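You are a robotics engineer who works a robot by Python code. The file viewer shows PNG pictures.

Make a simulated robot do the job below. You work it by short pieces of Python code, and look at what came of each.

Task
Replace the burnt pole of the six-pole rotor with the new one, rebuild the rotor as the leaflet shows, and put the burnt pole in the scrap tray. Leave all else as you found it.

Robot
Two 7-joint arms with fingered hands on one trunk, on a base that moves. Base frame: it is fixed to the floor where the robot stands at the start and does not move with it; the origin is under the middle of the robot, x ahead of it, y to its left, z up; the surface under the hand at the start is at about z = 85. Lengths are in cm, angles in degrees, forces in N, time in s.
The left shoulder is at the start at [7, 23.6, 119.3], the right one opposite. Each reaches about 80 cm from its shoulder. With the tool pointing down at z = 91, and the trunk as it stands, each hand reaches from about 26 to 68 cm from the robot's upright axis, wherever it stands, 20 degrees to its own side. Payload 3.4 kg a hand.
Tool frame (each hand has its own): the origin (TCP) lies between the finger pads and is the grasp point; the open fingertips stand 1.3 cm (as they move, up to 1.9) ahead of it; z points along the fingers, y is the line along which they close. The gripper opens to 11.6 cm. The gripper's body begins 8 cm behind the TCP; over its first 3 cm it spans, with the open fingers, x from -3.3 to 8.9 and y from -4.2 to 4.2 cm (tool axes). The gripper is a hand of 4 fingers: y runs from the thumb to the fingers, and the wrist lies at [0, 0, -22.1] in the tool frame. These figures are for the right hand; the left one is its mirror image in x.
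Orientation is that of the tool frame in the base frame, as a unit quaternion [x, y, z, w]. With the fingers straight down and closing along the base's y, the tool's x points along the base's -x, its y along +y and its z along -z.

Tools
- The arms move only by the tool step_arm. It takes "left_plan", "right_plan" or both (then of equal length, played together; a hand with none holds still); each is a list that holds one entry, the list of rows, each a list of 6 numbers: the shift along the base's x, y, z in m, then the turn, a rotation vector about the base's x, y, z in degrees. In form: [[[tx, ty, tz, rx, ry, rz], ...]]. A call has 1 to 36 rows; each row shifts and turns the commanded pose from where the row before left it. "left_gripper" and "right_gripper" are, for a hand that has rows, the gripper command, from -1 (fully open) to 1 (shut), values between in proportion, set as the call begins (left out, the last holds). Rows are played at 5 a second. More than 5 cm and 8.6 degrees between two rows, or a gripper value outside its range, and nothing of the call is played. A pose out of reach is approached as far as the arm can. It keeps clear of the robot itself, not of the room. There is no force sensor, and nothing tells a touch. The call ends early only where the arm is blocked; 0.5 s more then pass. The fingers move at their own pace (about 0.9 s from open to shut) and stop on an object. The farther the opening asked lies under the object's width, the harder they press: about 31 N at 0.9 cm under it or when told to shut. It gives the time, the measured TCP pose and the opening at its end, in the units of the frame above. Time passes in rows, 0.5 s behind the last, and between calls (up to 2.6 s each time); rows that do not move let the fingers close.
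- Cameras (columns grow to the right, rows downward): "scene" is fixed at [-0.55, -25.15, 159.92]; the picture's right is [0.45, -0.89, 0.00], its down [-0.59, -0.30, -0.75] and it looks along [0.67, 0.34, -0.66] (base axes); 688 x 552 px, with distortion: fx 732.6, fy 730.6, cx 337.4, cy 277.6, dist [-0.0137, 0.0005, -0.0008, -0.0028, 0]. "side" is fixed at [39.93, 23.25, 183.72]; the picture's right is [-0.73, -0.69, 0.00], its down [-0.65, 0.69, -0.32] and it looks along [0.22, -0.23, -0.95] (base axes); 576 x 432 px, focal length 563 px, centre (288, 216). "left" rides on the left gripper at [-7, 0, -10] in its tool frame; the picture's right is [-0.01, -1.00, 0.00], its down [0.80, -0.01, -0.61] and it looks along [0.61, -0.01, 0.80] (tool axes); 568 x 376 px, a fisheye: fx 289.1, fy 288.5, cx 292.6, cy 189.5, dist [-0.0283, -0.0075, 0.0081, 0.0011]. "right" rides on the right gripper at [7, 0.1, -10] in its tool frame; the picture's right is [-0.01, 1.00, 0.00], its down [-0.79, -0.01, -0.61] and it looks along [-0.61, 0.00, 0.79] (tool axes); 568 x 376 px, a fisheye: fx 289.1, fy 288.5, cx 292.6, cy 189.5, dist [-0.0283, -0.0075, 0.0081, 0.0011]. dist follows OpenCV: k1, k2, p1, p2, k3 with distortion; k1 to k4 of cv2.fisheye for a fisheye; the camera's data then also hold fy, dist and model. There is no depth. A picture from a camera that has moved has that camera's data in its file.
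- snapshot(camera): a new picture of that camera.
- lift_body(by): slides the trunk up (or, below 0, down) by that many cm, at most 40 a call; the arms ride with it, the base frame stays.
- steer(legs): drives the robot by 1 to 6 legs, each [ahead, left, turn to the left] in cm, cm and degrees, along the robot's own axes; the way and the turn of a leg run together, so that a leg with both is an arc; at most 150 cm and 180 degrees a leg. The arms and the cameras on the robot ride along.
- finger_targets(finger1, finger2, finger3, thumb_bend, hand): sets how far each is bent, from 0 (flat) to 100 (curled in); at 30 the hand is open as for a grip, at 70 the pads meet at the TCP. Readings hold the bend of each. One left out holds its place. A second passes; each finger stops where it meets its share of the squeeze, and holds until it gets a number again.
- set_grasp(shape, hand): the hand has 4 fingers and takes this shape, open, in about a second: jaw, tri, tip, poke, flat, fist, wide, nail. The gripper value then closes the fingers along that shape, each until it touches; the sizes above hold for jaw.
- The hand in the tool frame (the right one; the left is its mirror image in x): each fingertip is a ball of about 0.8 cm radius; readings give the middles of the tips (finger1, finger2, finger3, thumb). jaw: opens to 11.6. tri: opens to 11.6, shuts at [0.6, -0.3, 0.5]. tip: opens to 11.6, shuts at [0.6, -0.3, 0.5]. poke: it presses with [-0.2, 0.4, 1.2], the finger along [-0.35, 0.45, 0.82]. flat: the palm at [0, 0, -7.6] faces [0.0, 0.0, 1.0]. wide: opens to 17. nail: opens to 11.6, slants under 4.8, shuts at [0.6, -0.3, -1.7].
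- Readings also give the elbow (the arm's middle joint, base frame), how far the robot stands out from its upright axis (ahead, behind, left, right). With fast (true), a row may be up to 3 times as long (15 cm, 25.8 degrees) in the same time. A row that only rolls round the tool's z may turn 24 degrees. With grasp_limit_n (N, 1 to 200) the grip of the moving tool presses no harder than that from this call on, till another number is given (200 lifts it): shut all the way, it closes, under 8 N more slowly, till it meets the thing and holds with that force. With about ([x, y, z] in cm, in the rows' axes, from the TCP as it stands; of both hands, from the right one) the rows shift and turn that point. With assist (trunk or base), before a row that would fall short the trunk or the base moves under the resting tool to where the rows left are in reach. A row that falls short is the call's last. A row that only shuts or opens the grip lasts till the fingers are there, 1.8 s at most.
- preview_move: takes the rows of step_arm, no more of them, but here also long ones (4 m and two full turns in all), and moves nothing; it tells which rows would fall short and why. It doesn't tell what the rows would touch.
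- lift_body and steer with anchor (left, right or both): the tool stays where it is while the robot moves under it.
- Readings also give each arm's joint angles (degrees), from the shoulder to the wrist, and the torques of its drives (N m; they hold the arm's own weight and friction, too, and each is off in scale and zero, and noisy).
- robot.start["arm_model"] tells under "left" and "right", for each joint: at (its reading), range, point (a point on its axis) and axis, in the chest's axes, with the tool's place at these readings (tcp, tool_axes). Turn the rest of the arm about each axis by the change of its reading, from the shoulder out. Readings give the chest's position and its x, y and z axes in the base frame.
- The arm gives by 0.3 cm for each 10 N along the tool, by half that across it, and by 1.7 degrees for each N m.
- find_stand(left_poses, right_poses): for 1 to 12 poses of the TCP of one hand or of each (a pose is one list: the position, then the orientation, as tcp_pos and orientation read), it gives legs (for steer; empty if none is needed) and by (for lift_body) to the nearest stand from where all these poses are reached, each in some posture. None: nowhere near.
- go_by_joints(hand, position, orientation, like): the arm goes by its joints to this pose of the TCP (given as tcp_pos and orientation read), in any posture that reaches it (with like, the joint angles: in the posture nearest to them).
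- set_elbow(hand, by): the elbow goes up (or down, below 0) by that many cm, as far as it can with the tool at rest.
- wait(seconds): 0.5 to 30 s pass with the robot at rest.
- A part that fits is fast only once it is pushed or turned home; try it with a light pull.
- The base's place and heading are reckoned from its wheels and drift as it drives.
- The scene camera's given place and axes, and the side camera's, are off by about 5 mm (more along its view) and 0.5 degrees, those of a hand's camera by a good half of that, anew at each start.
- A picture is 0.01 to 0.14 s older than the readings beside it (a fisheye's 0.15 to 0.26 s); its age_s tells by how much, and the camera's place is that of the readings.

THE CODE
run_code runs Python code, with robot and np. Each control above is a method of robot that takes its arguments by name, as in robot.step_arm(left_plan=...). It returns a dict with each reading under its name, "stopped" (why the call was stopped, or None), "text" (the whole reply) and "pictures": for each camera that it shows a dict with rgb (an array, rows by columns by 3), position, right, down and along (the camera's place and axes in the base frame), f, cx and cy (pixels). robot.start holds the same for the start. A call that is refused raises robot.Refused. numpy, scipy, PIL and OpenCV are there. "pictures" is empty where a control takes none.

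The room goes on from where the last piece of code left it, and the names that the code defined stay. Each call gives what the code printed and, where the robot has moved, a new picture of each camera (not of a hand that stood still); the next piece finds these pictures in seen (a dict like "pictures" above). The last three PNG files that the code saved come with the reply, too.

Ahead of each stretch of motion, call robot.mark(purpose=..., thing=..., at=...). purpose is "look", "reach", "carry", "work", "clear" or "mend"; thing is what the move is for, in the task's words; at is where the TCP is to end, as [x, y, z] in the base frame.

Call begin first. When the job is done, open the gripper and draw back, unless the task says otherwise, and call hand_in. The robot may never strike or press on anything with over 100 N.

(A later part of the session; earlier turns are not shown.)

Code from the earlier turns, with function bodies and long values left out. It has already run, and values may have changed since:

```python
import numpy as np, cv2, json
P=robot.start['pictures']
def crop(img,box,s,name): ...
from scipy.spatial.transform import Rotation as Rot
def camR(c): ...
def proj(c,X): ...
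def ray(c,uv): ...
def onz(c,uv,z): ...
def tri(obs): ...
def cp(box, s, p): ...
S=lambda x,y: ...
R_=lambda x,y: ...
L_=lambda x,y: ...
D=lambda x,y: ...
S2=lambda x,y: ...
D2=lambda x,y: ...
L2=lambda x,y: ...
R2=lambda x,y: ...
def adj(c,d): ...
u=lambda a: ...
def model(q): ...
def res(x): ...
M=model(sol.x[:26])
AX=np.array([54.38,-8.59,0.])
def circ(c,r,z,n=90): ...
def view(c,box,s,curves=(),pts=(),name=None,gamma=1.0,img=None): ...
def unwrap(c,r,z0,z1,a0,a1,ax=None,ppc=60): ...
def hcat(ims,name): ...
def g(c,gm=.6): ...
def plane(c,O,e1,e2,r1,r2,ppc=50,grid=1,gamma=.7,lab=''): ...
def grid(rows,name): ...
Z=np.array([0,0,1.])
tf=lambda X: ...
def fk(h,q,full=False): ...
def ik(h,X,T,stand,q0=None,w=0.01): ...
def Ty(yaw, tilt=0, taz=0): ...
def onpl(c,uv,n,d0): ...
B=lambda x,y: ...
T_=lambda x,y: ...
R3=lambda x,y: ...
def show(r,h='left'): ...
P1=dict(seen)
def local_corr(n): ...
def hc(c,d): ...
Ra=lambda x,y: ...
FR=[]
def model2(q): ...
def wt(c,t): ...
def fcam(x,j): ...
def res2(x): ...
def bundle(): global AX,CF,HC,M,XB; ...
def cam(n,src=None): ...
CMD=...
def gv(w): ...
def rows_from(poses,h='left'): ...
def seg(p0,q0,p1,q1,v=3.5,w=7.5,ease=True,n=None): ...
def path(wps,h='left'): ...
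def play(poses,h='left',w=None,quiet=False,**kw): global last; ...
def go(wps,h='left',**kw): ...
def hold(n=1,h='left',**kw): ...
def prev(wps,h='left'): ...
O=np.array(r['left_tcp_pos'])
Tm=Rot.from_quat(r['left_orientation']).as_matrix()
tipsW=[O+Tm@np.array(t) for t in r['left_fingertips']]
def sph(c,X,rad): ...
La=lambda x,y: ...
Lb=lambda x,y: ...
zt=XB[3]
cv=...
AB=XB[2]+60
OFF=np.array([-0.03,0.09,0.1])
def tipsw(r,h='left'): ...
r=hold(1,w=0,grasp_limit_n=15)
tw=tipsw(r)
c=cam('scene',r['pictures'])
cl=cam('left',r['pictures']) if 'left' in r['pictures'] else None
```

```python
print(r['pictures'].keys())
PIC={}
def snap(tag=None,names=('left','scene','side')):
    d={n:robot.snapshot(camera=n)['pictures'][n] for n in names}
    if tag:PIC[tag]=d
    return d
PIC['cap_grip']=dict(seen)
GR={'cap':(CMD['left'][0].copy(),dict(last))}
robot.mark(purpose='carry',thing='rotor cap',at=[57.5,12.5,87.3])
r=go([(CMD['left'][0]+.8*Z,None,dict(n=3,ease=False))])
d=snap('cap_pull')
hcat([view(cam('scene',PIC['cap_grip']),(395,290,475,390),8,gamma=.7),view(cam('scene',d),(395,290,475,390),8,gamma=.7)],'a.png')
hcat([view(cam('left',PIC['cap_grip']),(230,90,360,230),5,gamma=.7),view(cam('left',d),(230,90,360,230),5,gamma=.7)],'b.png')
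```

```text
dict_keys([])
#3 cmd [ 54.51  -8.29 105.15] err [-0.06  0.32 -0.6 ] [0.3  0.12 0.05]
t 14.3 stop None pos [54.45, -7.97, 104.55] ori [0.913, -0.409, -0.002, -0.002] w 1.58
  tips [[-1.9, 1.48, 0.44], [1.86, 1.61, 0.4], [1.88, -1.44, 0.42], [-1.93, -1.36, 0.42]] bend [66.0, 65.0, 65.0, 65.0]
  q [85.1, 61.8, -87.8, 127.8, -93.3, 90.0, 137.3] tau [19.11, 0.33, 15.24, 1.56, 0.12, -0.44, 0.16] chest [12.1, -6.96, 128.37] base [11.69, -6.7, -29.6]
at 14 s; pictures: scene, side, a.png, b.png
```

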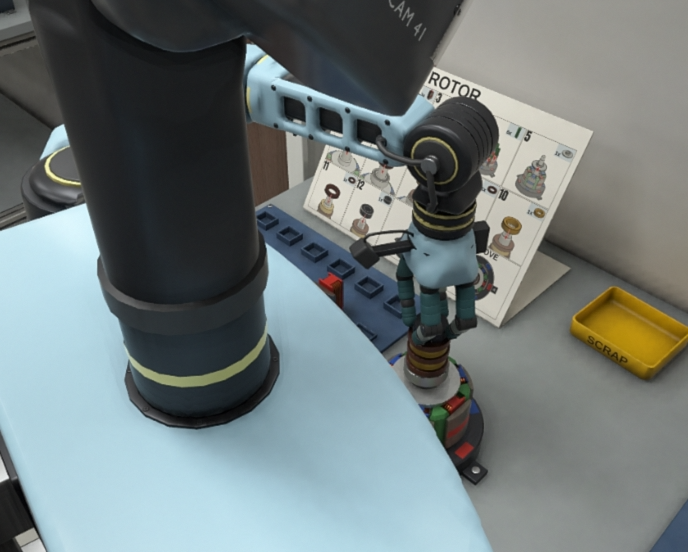

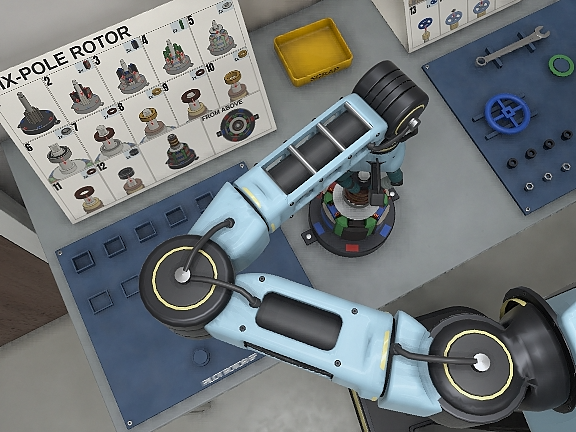

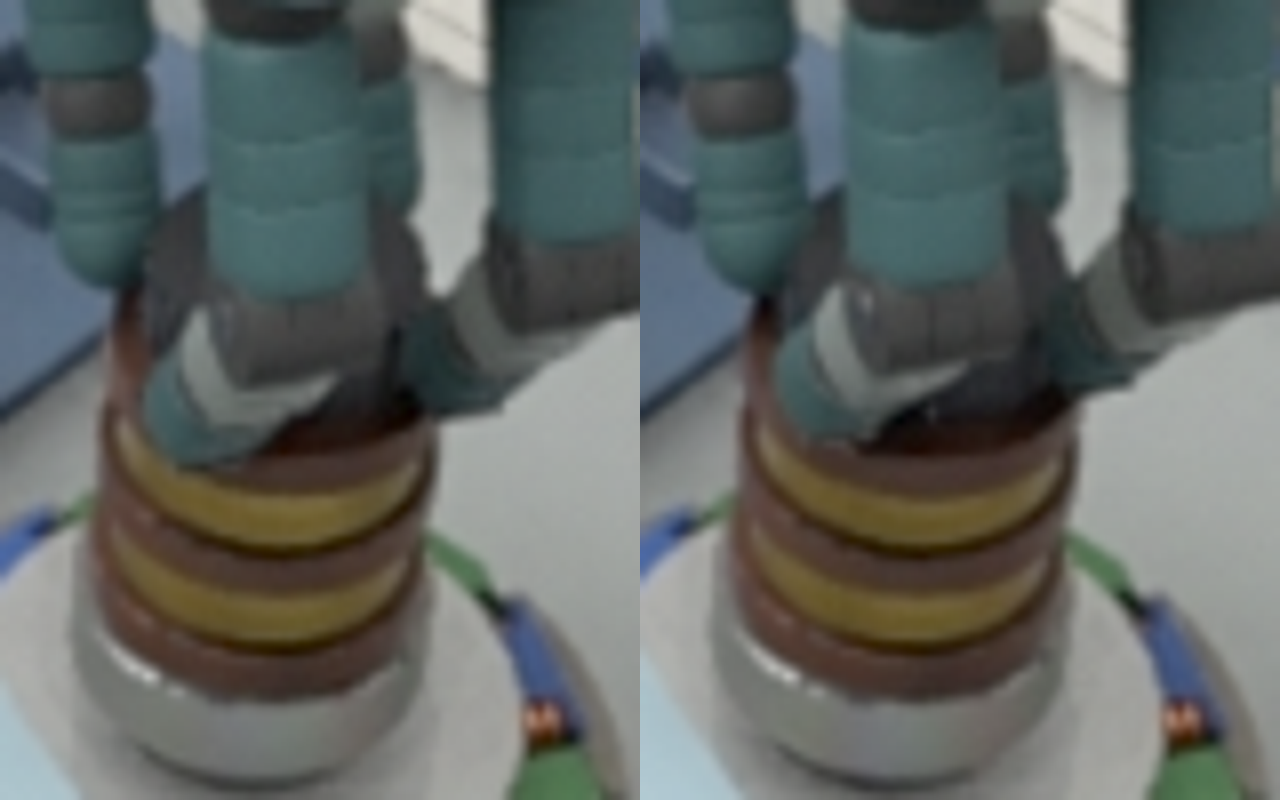

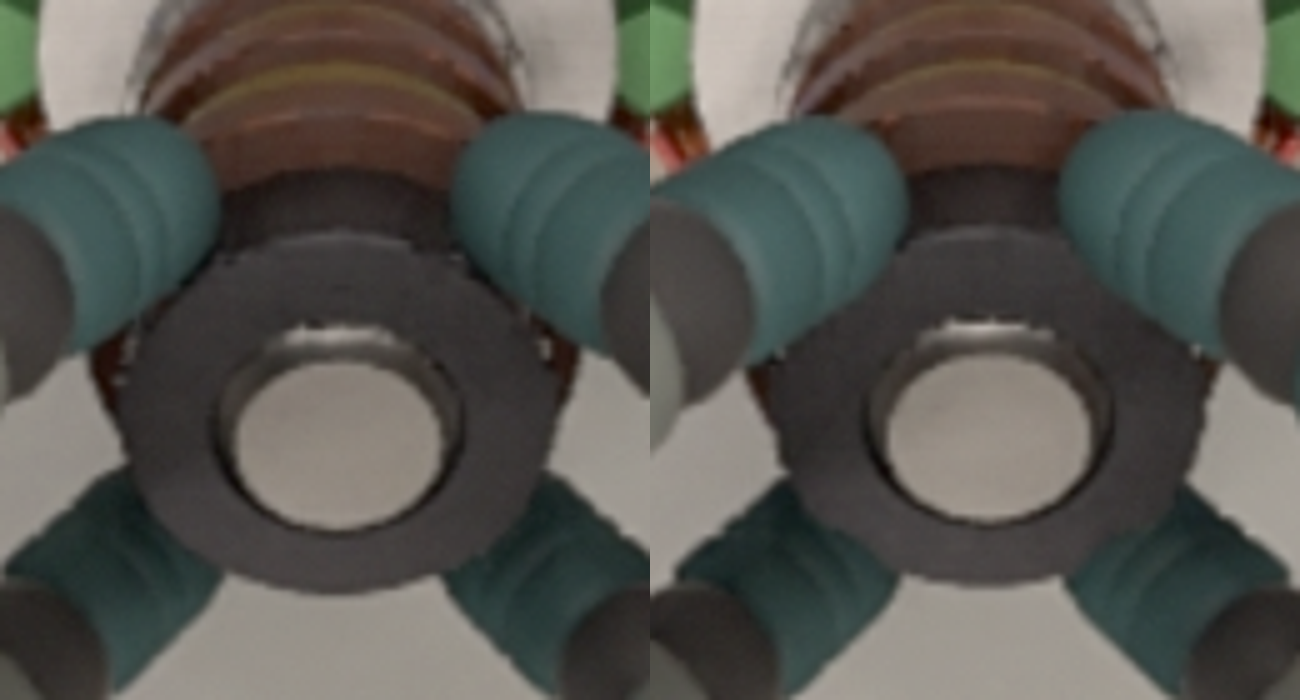

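```python
r=go([(GR['cap'][0],None,dict(n=2,ease=False))])
ims=[view(P['side'],(5,80,65,140),11),view(P['scene'],(345,62,395,122),11)]
ims2=[view(P['side'],(108,140,163,200),11),view(P['scene'],(345,190,400,245),11)]
grid([ims,ims2],'a.png')
c=FR[-1][1]
hcat([view(c,(520,105,568,160),13),view(PIC['cap_grip']['left'],(500,125,568,200),10)],'b.png')
hcat([view(P['side'],(40,130,130,215),8),view(P['scene'],(320,115,410,215),7)],'c.png')
```

```text
#4 cmd [ 54.51  -8.29 104.35] err [-0.03  0.24  0.23] [ 0.01 -0.26  0.15]
t 15.0 stop None pos [54.48, -8.05, 104.58] ori [0.913, -0.408, 0.002, -0.001] w 1.66
  tips [[-1.88, 1.41, 0.37], [1.88, 1.64, 0.38], [1.88, -1.44, 0.42], [-2.04, -1.29, 0.36]] bend [66.0, 65.0, 65.0, 65.0]
  q [84.7, 61.9, -87.8, 127.6, -93.8, 89.7, 137.1] tau [11.79, -0.54, 7.69, 1.31, 0.15, -0.89, 0.03] chest [11.97, -6.8, 128.48] base [11.69, -6.7, -29.6]
at 15 s; pictures: scene, side, a.png, b.png, c.png
```

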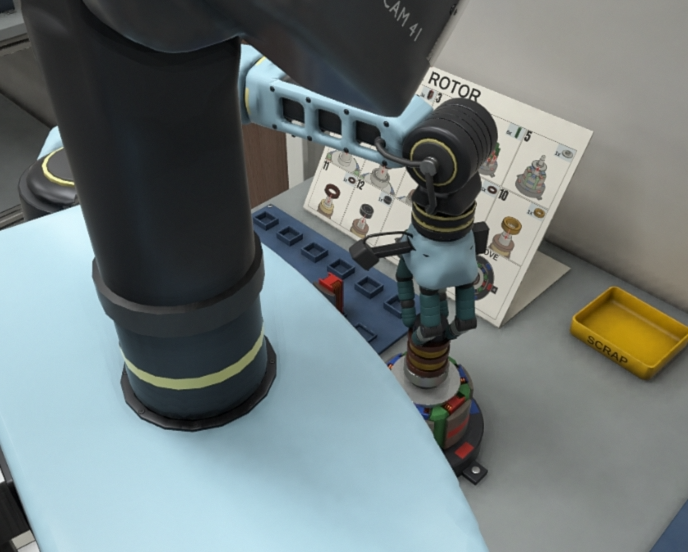

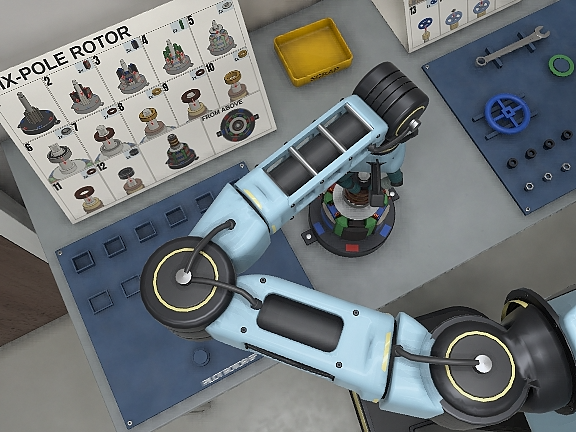

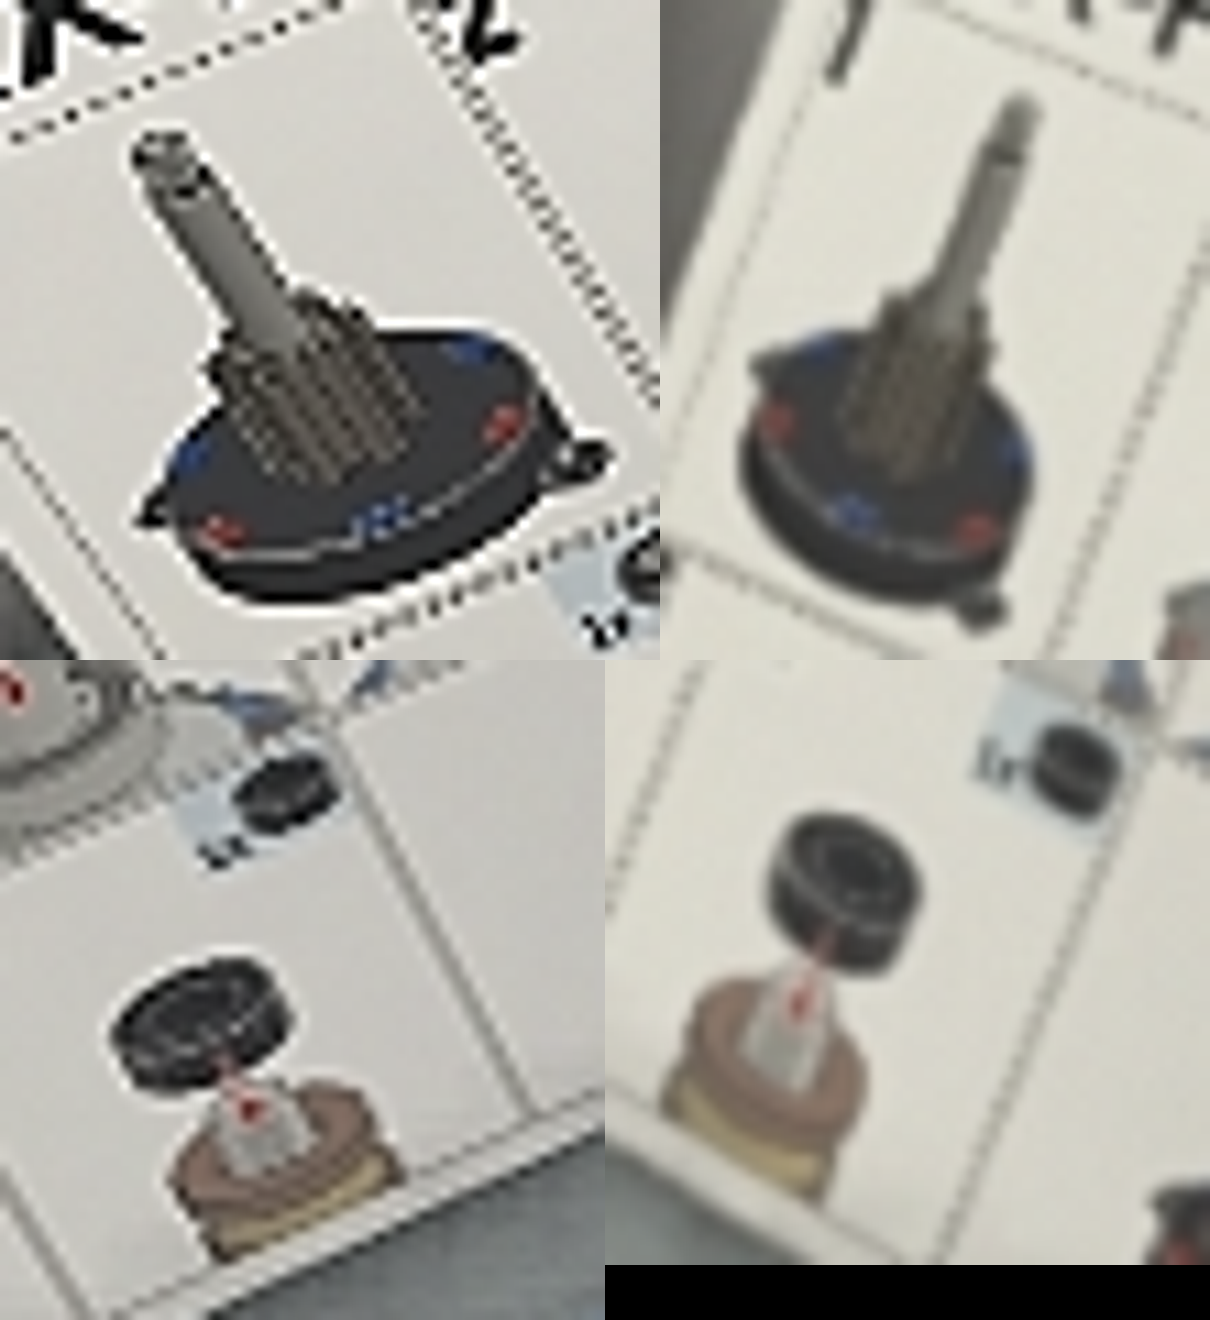

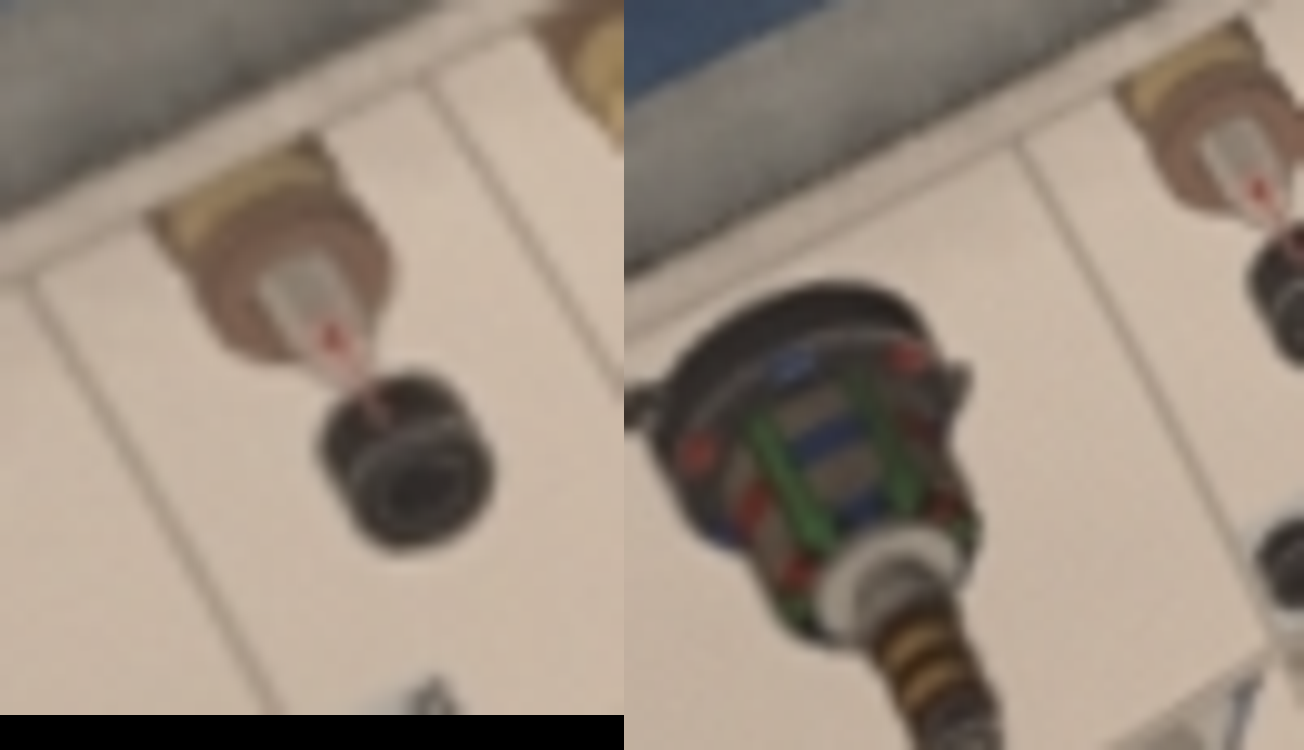

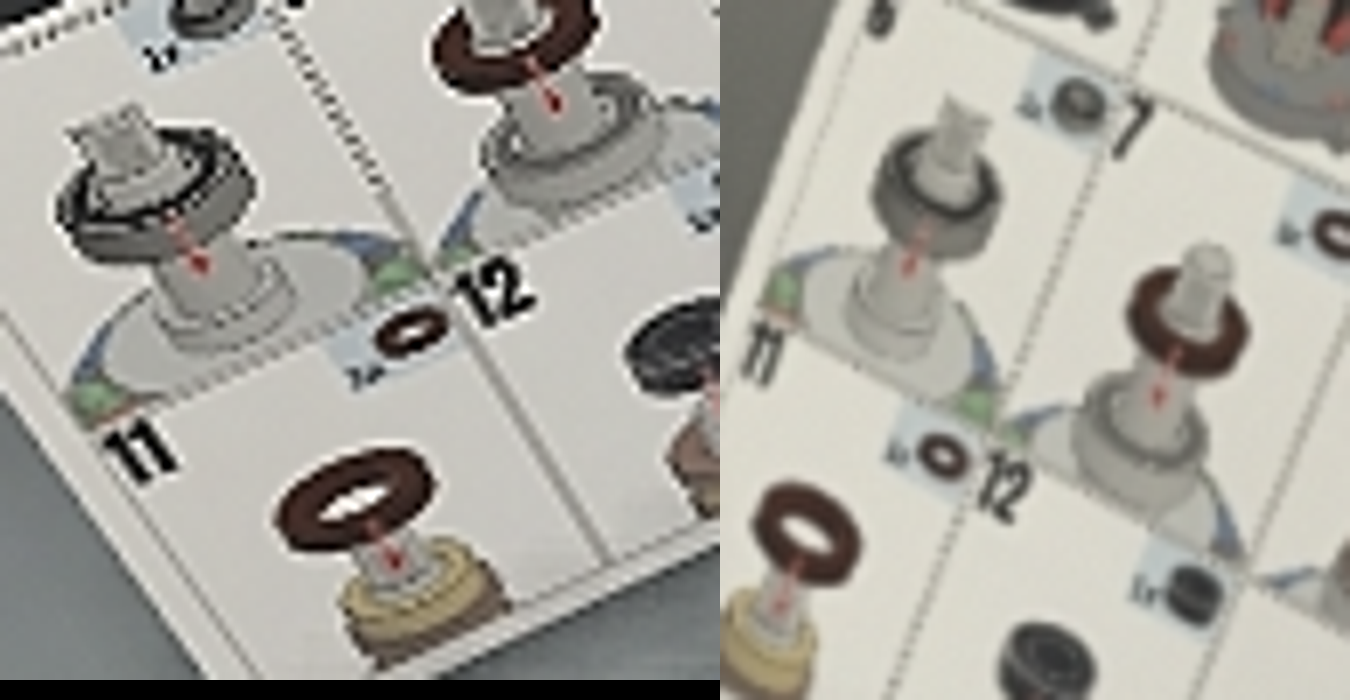

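```python
robot.mark(purpose='work',thing='rotor cap (knurled nut)',at=[54.5,-8.1,104.5])
d0=snap('cap_t0')
yaw=131.69
r=go([(CMD['left'][0]+[0,.08,0],Ty(yaw+28),dict(w=7))])
d=snap('cap_t1')
ims=[plane(cam('left',x),AX+104.2*Z,[1,0,0],[0,1,0],(-3.2,3.2),(-3.2,3.2),100,gamma=.55) for x in(d0,d)]
hcat(ims,'a.png')
hcat([view(cam('left',d0),(230,90,360,230),5,gamma=.55),view(cam('left',d),(230,90,360,230),5,gamma=.55)],'b.png')
```

```text
#5 cmd [ 54.51  -8.21 104.35] err [-0.02  0.15  0.19] [ 0.19 -0.27 -0.2 ]
t 16.6 stop None pos [54.49, -8.06, 104.54] ori [0.984, -0.178, 0.002, -0.002] w 1.67
  tips [[-1.89, 1.49, 0.31], [1.88, 1.64, 0.38], [1.87, -1.44, 0.37], [-2.04, -1.29, 0.36]] bend [66.0, 66.0, 66.0, 65.0]
  q [84.7, 61.9, -88.2, 127.6, -94.0, 89.4, 164.8] tau [10.15, -0.08, 5.61, 1.07, 0.79, -0.04, 0.23] chest [11.87, -6.95, 128.53] base [11.69, -6.7, -29.6]
at 17 s; pictures: scene, left, side, a.png, b.png
```

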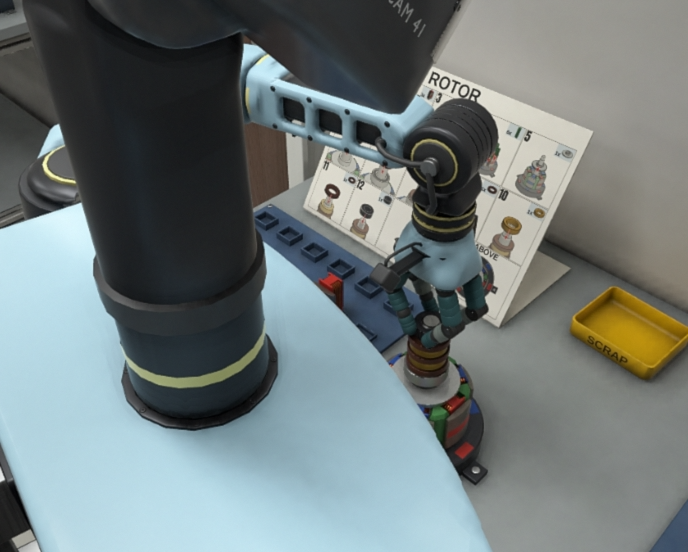

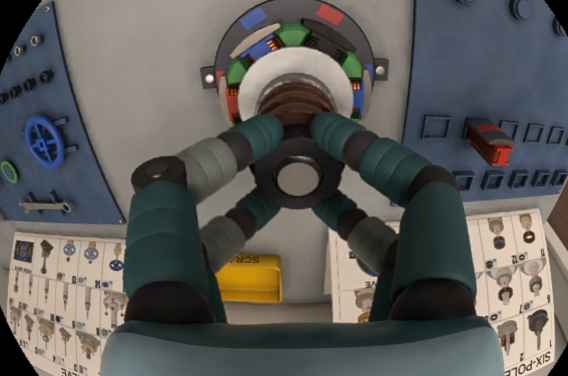

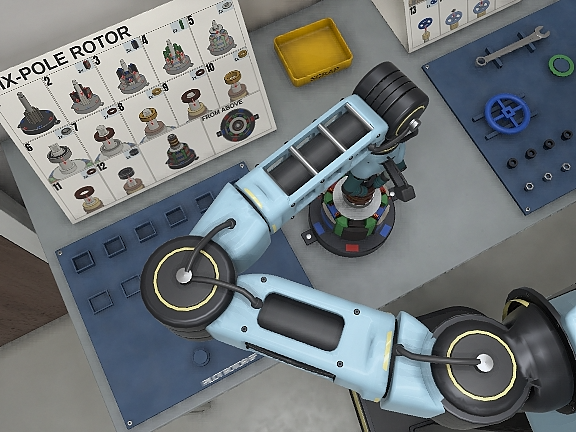

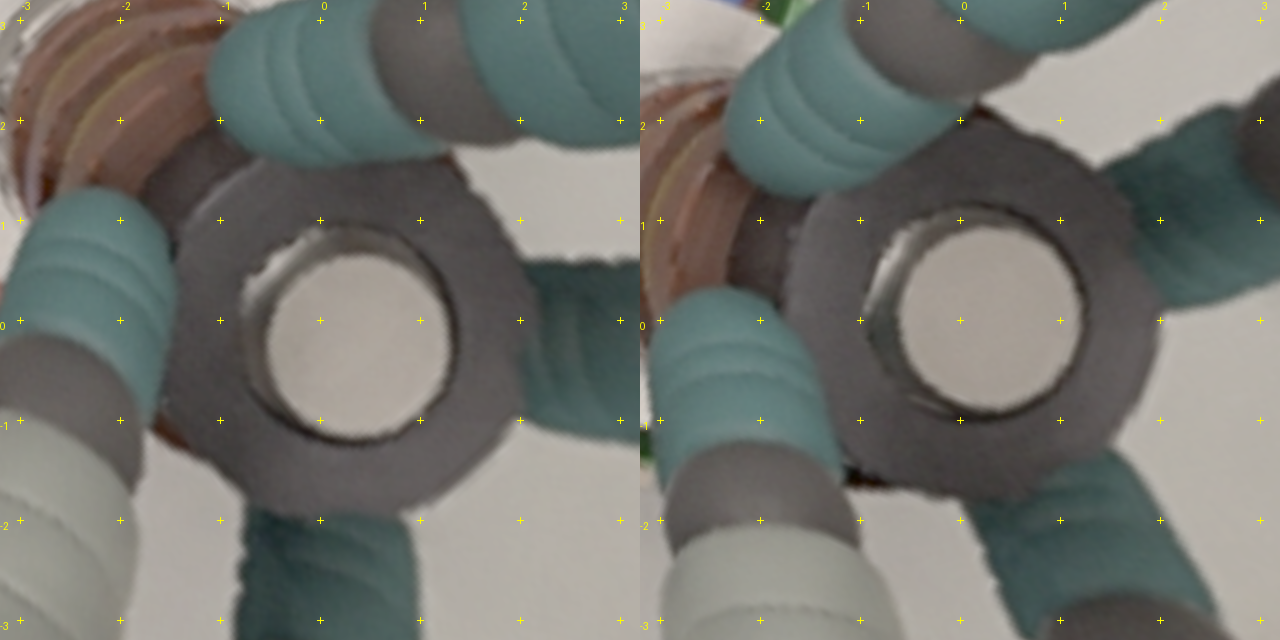

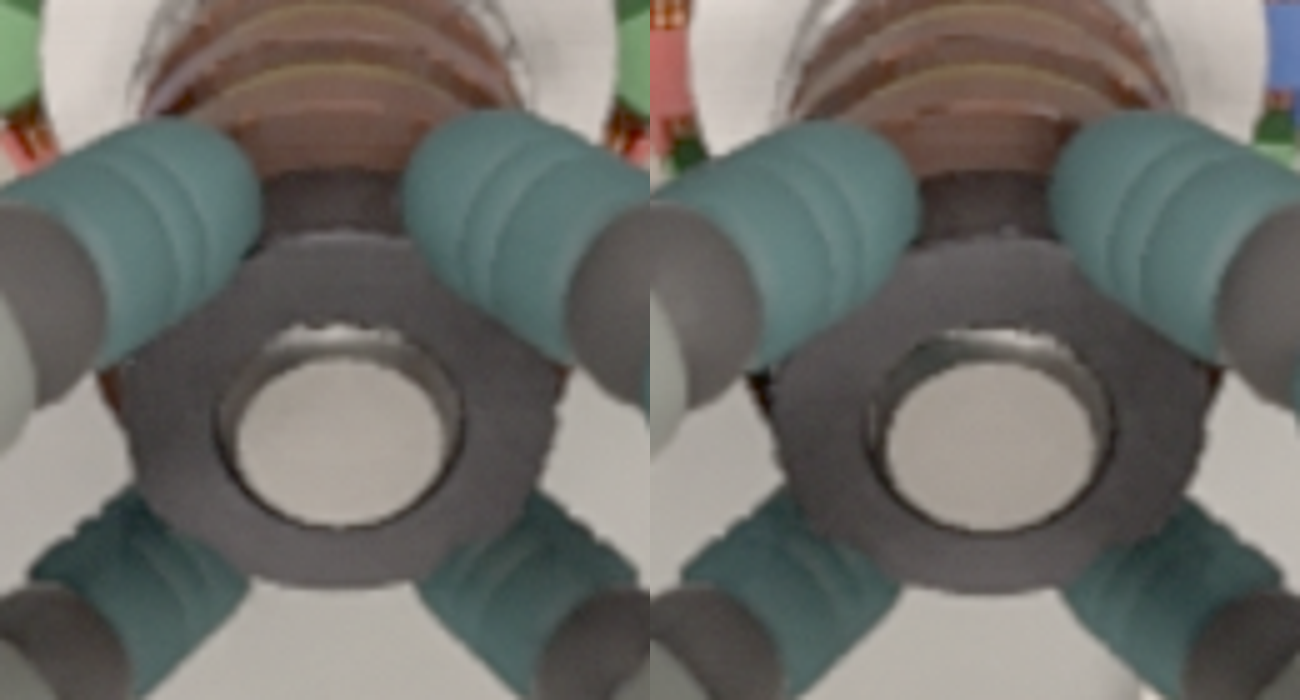

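```python
yaw=159.69
def roll(dyaw,step=22,h='left',**kw):
    global yaw
    n=int(np.ceil(abs(dyaw)/step))+(1 if abs(dyaw)>2*step else 0);wts=np.ones(n)
    if n>=3:wts[0]=wts[-1]=.5
    s=np.cumsum(wts)/wts.sum();p,q=CMD[h]
    r=play([(p.copy(),Rot.from_euler('z',dyaw*t,degrees=True)*q) for t in s],h,**kw);yaw+=dyaw;return r
r=go([(CMD['left'][0]+[0,0,-.08],None)],w=4.2)
r=roll(-310)
snap('cap_w1')
r=hold(1,w=0,grasp_limit_n=12)
d0=snap('cap_t2')
r=roll(310)
d=snap('cap_t3')
hcat([view(cam('left',d0),(230,90,360,230),5,gamma=.55),view(cam('left',d),(230,90,360,230),5,gamma=.55)],'b.png')
hcat([view(cam('scene',PIC['cap_t1']),(395,290,475,390),8,gamma=.7),view(cam('scene',d),(395,290,475,390),8,gamma=.7)],'a.png')
```

```text
#6 cmd [ 54.51  -8.21 104.27] err [-0.18  0.2  -0.  ] [ 0.21 -0.15  0.03]
t 17.9 stop None pos [54.33, -8.01, 104.27] ori [0.984, -0.176, 0.001, -0.002] w 4.41
  tips [[-1.81, 2.95, 0.36], [1.93, 2.87, 0.39], [1.84, -2.95, 0.45], [-1.79, -2.89, 0.41]] bend [55.0, 55.0, 55.0, 55.0]
  q [84.6, 61.9, -88.3, 127.6, -94.1, 89.3, 165.0] tau [11.9, 0.1, 6.93, 0.84, 0.32, 0.09, 0.1] chest [11.87, -6.95, 128.52] base [11.69, -6.7, -29.6]
#7 cmd [ 54.51  -8.21 104.27] err [-0.17  0.23 -0.04] [-0.08 -0.14  0.11]
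t 21.7 stop None pos [54.34, -7.98, 104.23] ori [0.966, 0.257, 0.001, 0.001] w 4.31
  tips [[-1.93, 2.91, 0.49], [1.93, 2.87, 0.39], [1.84, -2.95, 0.45], [-1.79, -2.89, 0.41]] bend [56.0, 56.0, 55.0, 55.0]
  q [86.8, 62.3, -90.7, 127.8, -93.5, 88.0, -145.0] tau [11.29, -0.16, 7.3, 0.26, 0.49, 0.17, 0.06] chest [11.88, -6.95, 128.5] base [11.69, -6.7, -29.6]
#8 cmd [ 54.51  -8.21 104.27] err [-0.17  0.23 -0.  ] [-0.08 -0.14  0.22]
t 23.1 stop None pos [54.34, -7.98, 104.27] ori [0.966, 0.258, 0.001, 0.001] w 1.77
  tips [[-1.8, 1.77, 0.55], [1.87, 1.93, 0.51], [1.9, -1.74, 0.5], [-1.9, -1.76, 0.5]] bend [63.0, 63.0, 64.0, 64.0]
  q [86.8, 62.3, -90.7, 127.8, -93.5, 88.0, -144.9] tau [10.96, -0.01, 6.62, 0.92, 0.35, -0.12, 0.06] chest [11.88, -6.95, 128.5] base [11.69, -6.7, -29.6]
#9 cmd [ 54.51  -8.21 104.27] err [-0.08  0.14 -0.07] [ 0.09 -0.13 -0.08]
t 27.2 stop None pos [54.43, -8.07, 104.2] ori [0.984, -0.177, 0.001, -0.001] w 1.79
  tips [[-1.8, 1.77, 0.55], [1.94, 1.86, 0.46], [1.91, -1.65, 0.38], [-1.93, -1.65, 0.46]] bend [63.0, 63.0, 64.0, 64.0]
  q [83.3, 62.1, -86.7, 127.7, -94.3, 89.8, 164.8] tau [9.98, 0.28, 6.95, 1.5, 0.94, -0.03, 0.16] chest [12.03, -6.91, 128.42] base [11.69, -6.7, -29.6]
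at 27 s; pictures: scene, side, b.png, a.png
```

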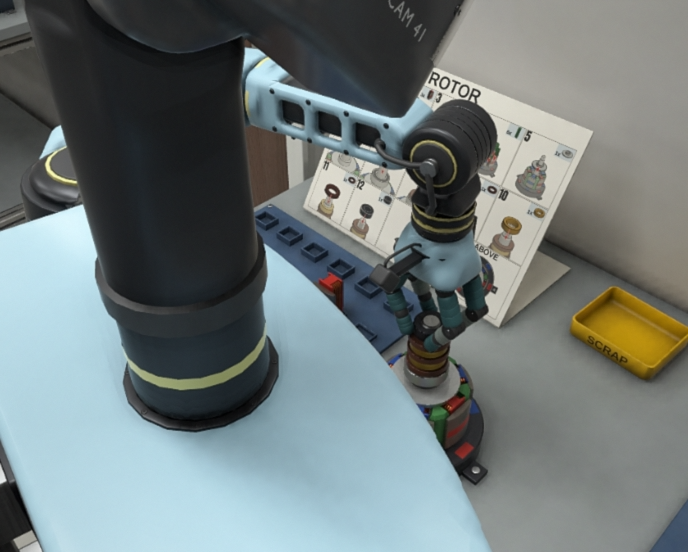

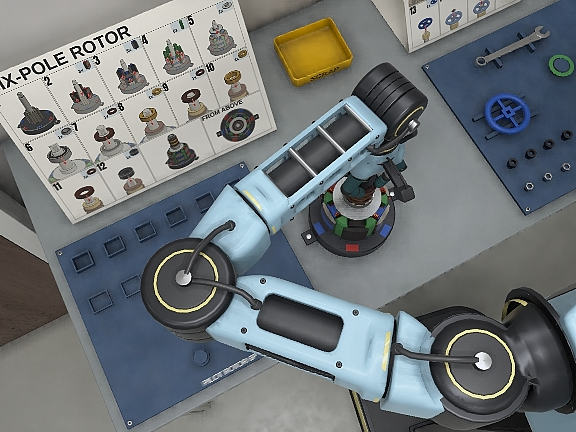

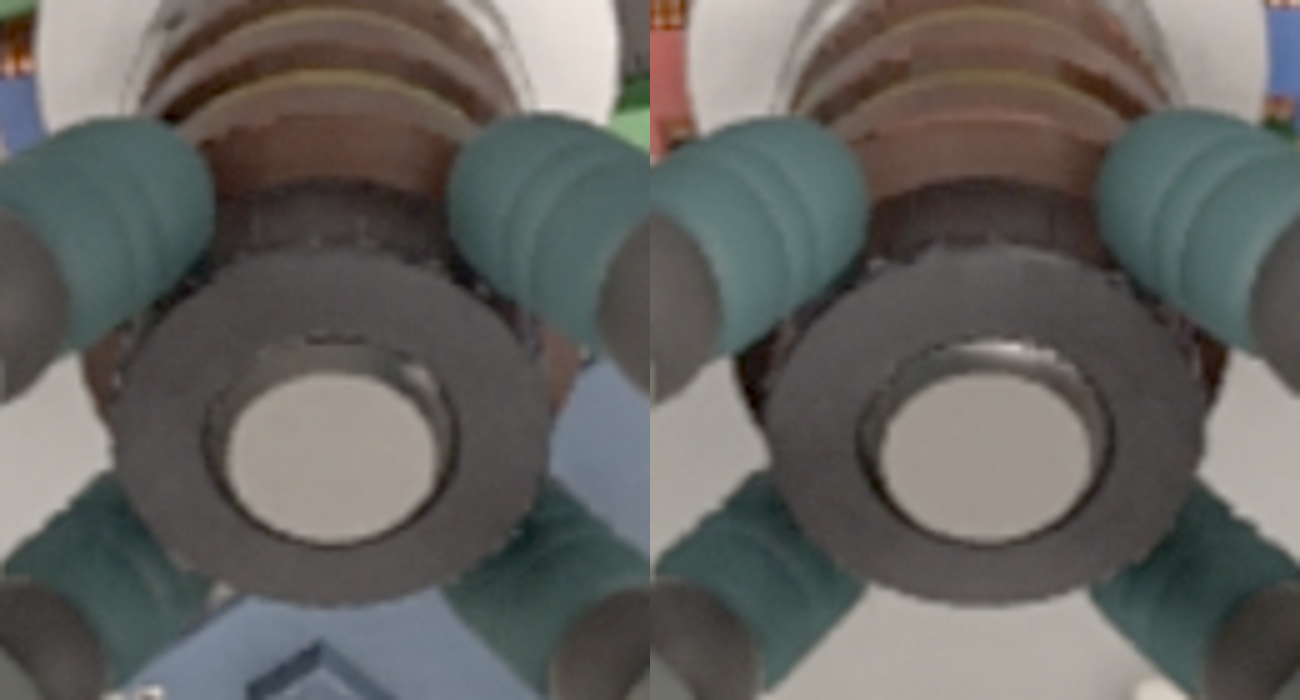

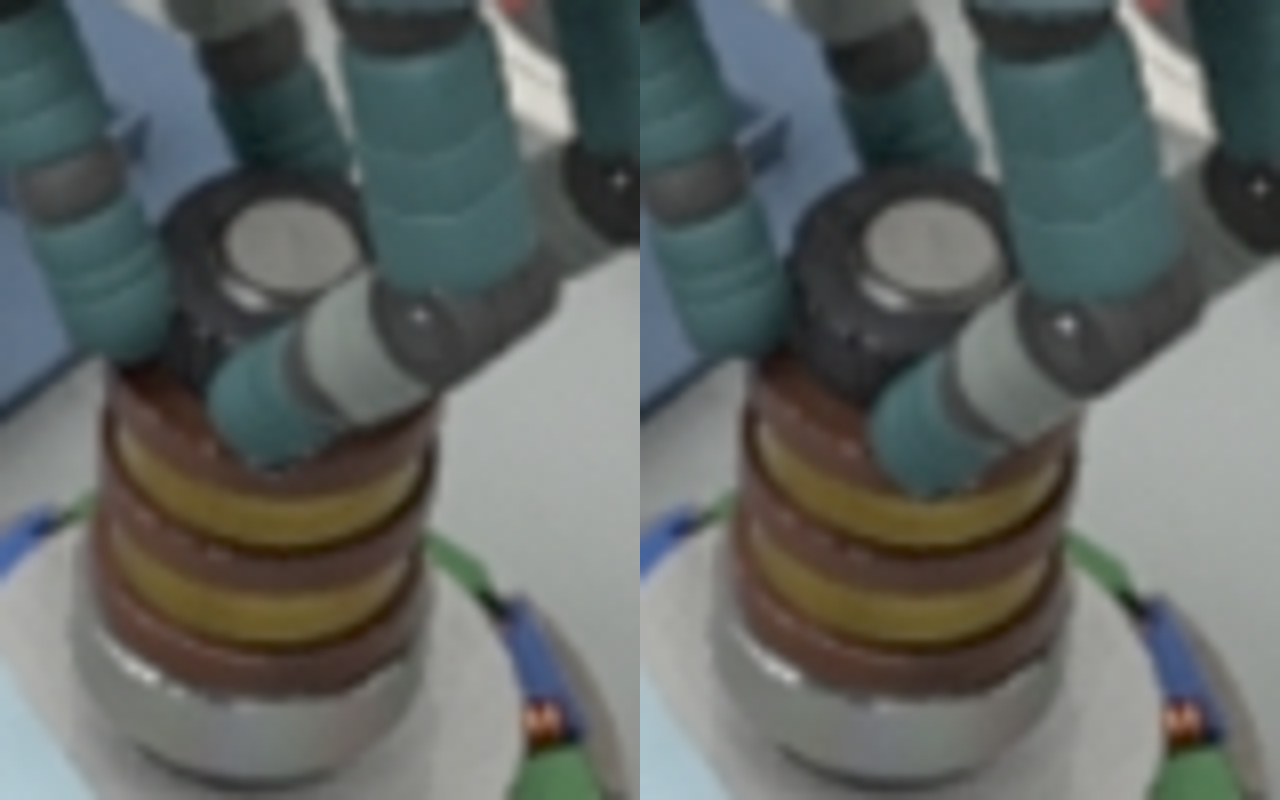

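```python
p0=CMD['left'][0].copy()
r=go([(p0+.5*Z,None,dict(n=3,ease=False))],w=0,grasp_limit_n=20)
d=snap('cap_p2')
hcat([view(cam('left',PIC['cap_t3']),(230,90,360,230),5,gamma=.55),view(cam('left',d),(230,90,360,230),5,gamma=.55)],'b.png')
hcat([view(cam('scene',PIC['cap_t3']),(395,290,475,390),8,gamma=.7),view(cam('scene',d),(395,290,475,390),8,gamma=.7)],'a.png')
```

```text
#10 cmd [ 54.51  -8.21 104.77] err [-0.03  0.18 -0.33] [ 0.  -0.  -0.2]
t 28.1 stop None pos [54.48, -8.03, 104.44] ori [0.984, -0.178, 0.0, 0.0] w 1.75
  tips [[-1.8, 1.77, 0.55], [1.94, 1.86, 0.46], [1.91, -1.65, 0.38], [-1.96, -1.65, 0.51]] bend [63.0, 63.0, 64.0, 64.0]
  q [84.4, 62.3, -87.1, 127.9, -93.5, 89.9, 164.7] tau [16.19, 0.63, 11.07, 1.49, 0.26, 0.28, 0.15] chest [12.13, -6.92, 128.13] base [11.69, -6.7, -29.6]
at 28 s; pictures: scene, side, b.png, a.png
```

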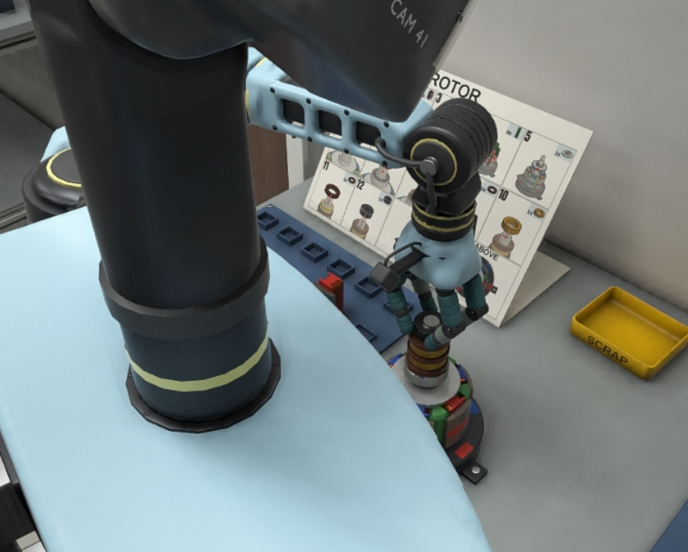

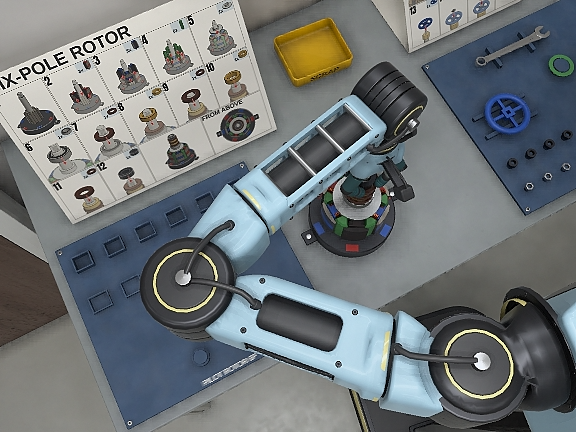

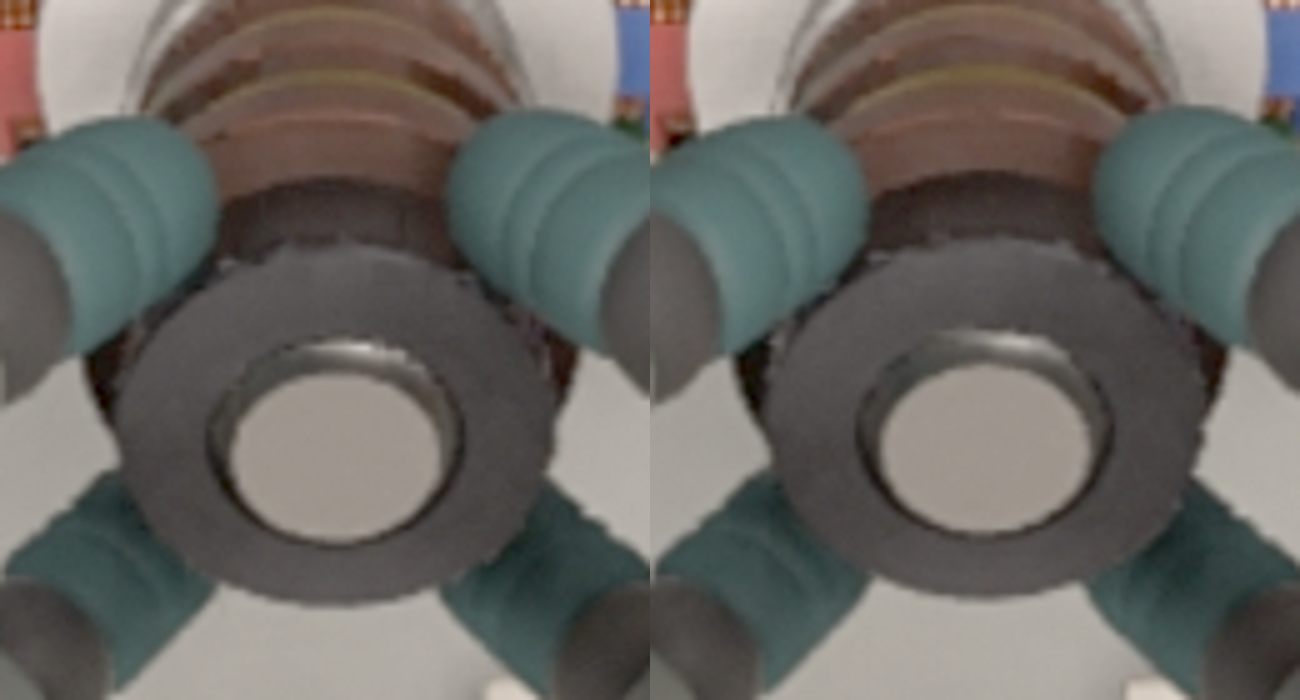

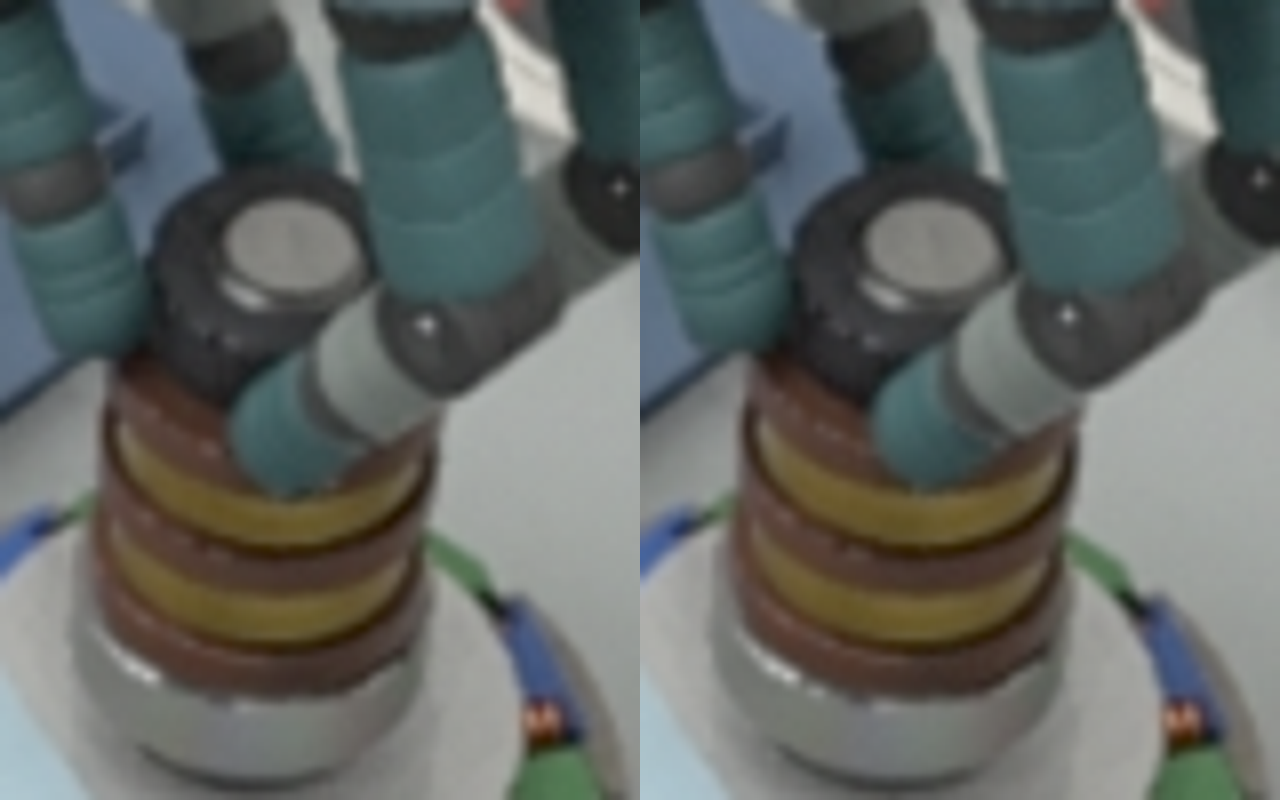

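```python
robot.mark(purpose='work',thing='rotor cap (push fit)',at=[54.5,-8.1,105.5])
r=go([(p0+1.1*Z,Ty(131.69),dict(n=5,ease=False))],w=0,grasp_limit_n=200);yaw=131.69
d=snap('cap_p3')
hcat([view(cam('left',PIC['cap_t3']),(230,90,360,230),5,gamma=.55),view(cam('left',d),(230,90,360,230),5,gamma=.55)],'b.png')
hcat([view(cam('scene',PIC['cap_t3']),(395,290,475,390),8,gamma=.7),view(cam('scene',d),(395,290,475,390),8,gamma=.7)],'a.png')
```

```text
#11 cmd [ 54.51  -8.21 105.37] err [ 0.02  0.16 -0.89] [-0.05 -0.1   0.51]
t 29.5 stop None pos [54.53, -8.05, 104.48] ori [0.914, -0.405, 0.001, 0.0] w 1.79
  tips [[-1.8, 1.77, 0.55], [1.94, 1.86, 0.46], [1.96, -1.58, 0.39], [-2.15, -1.59, 0.44]] bend [63.0, 63.0, 64.0, 64.0]
  q [85.9, 62.2, -88.5, 128.3, -93.2, 89.5, 138.0] tau [22.85, -0.09, 17.6, 1.61, 0.03, 0.54, -0.07] chest [12.34, -7.05, 128.16] base [11.69, -6.7, -29.6]
at 29 s; pictures: scene, left, side, b.png, a.png
```

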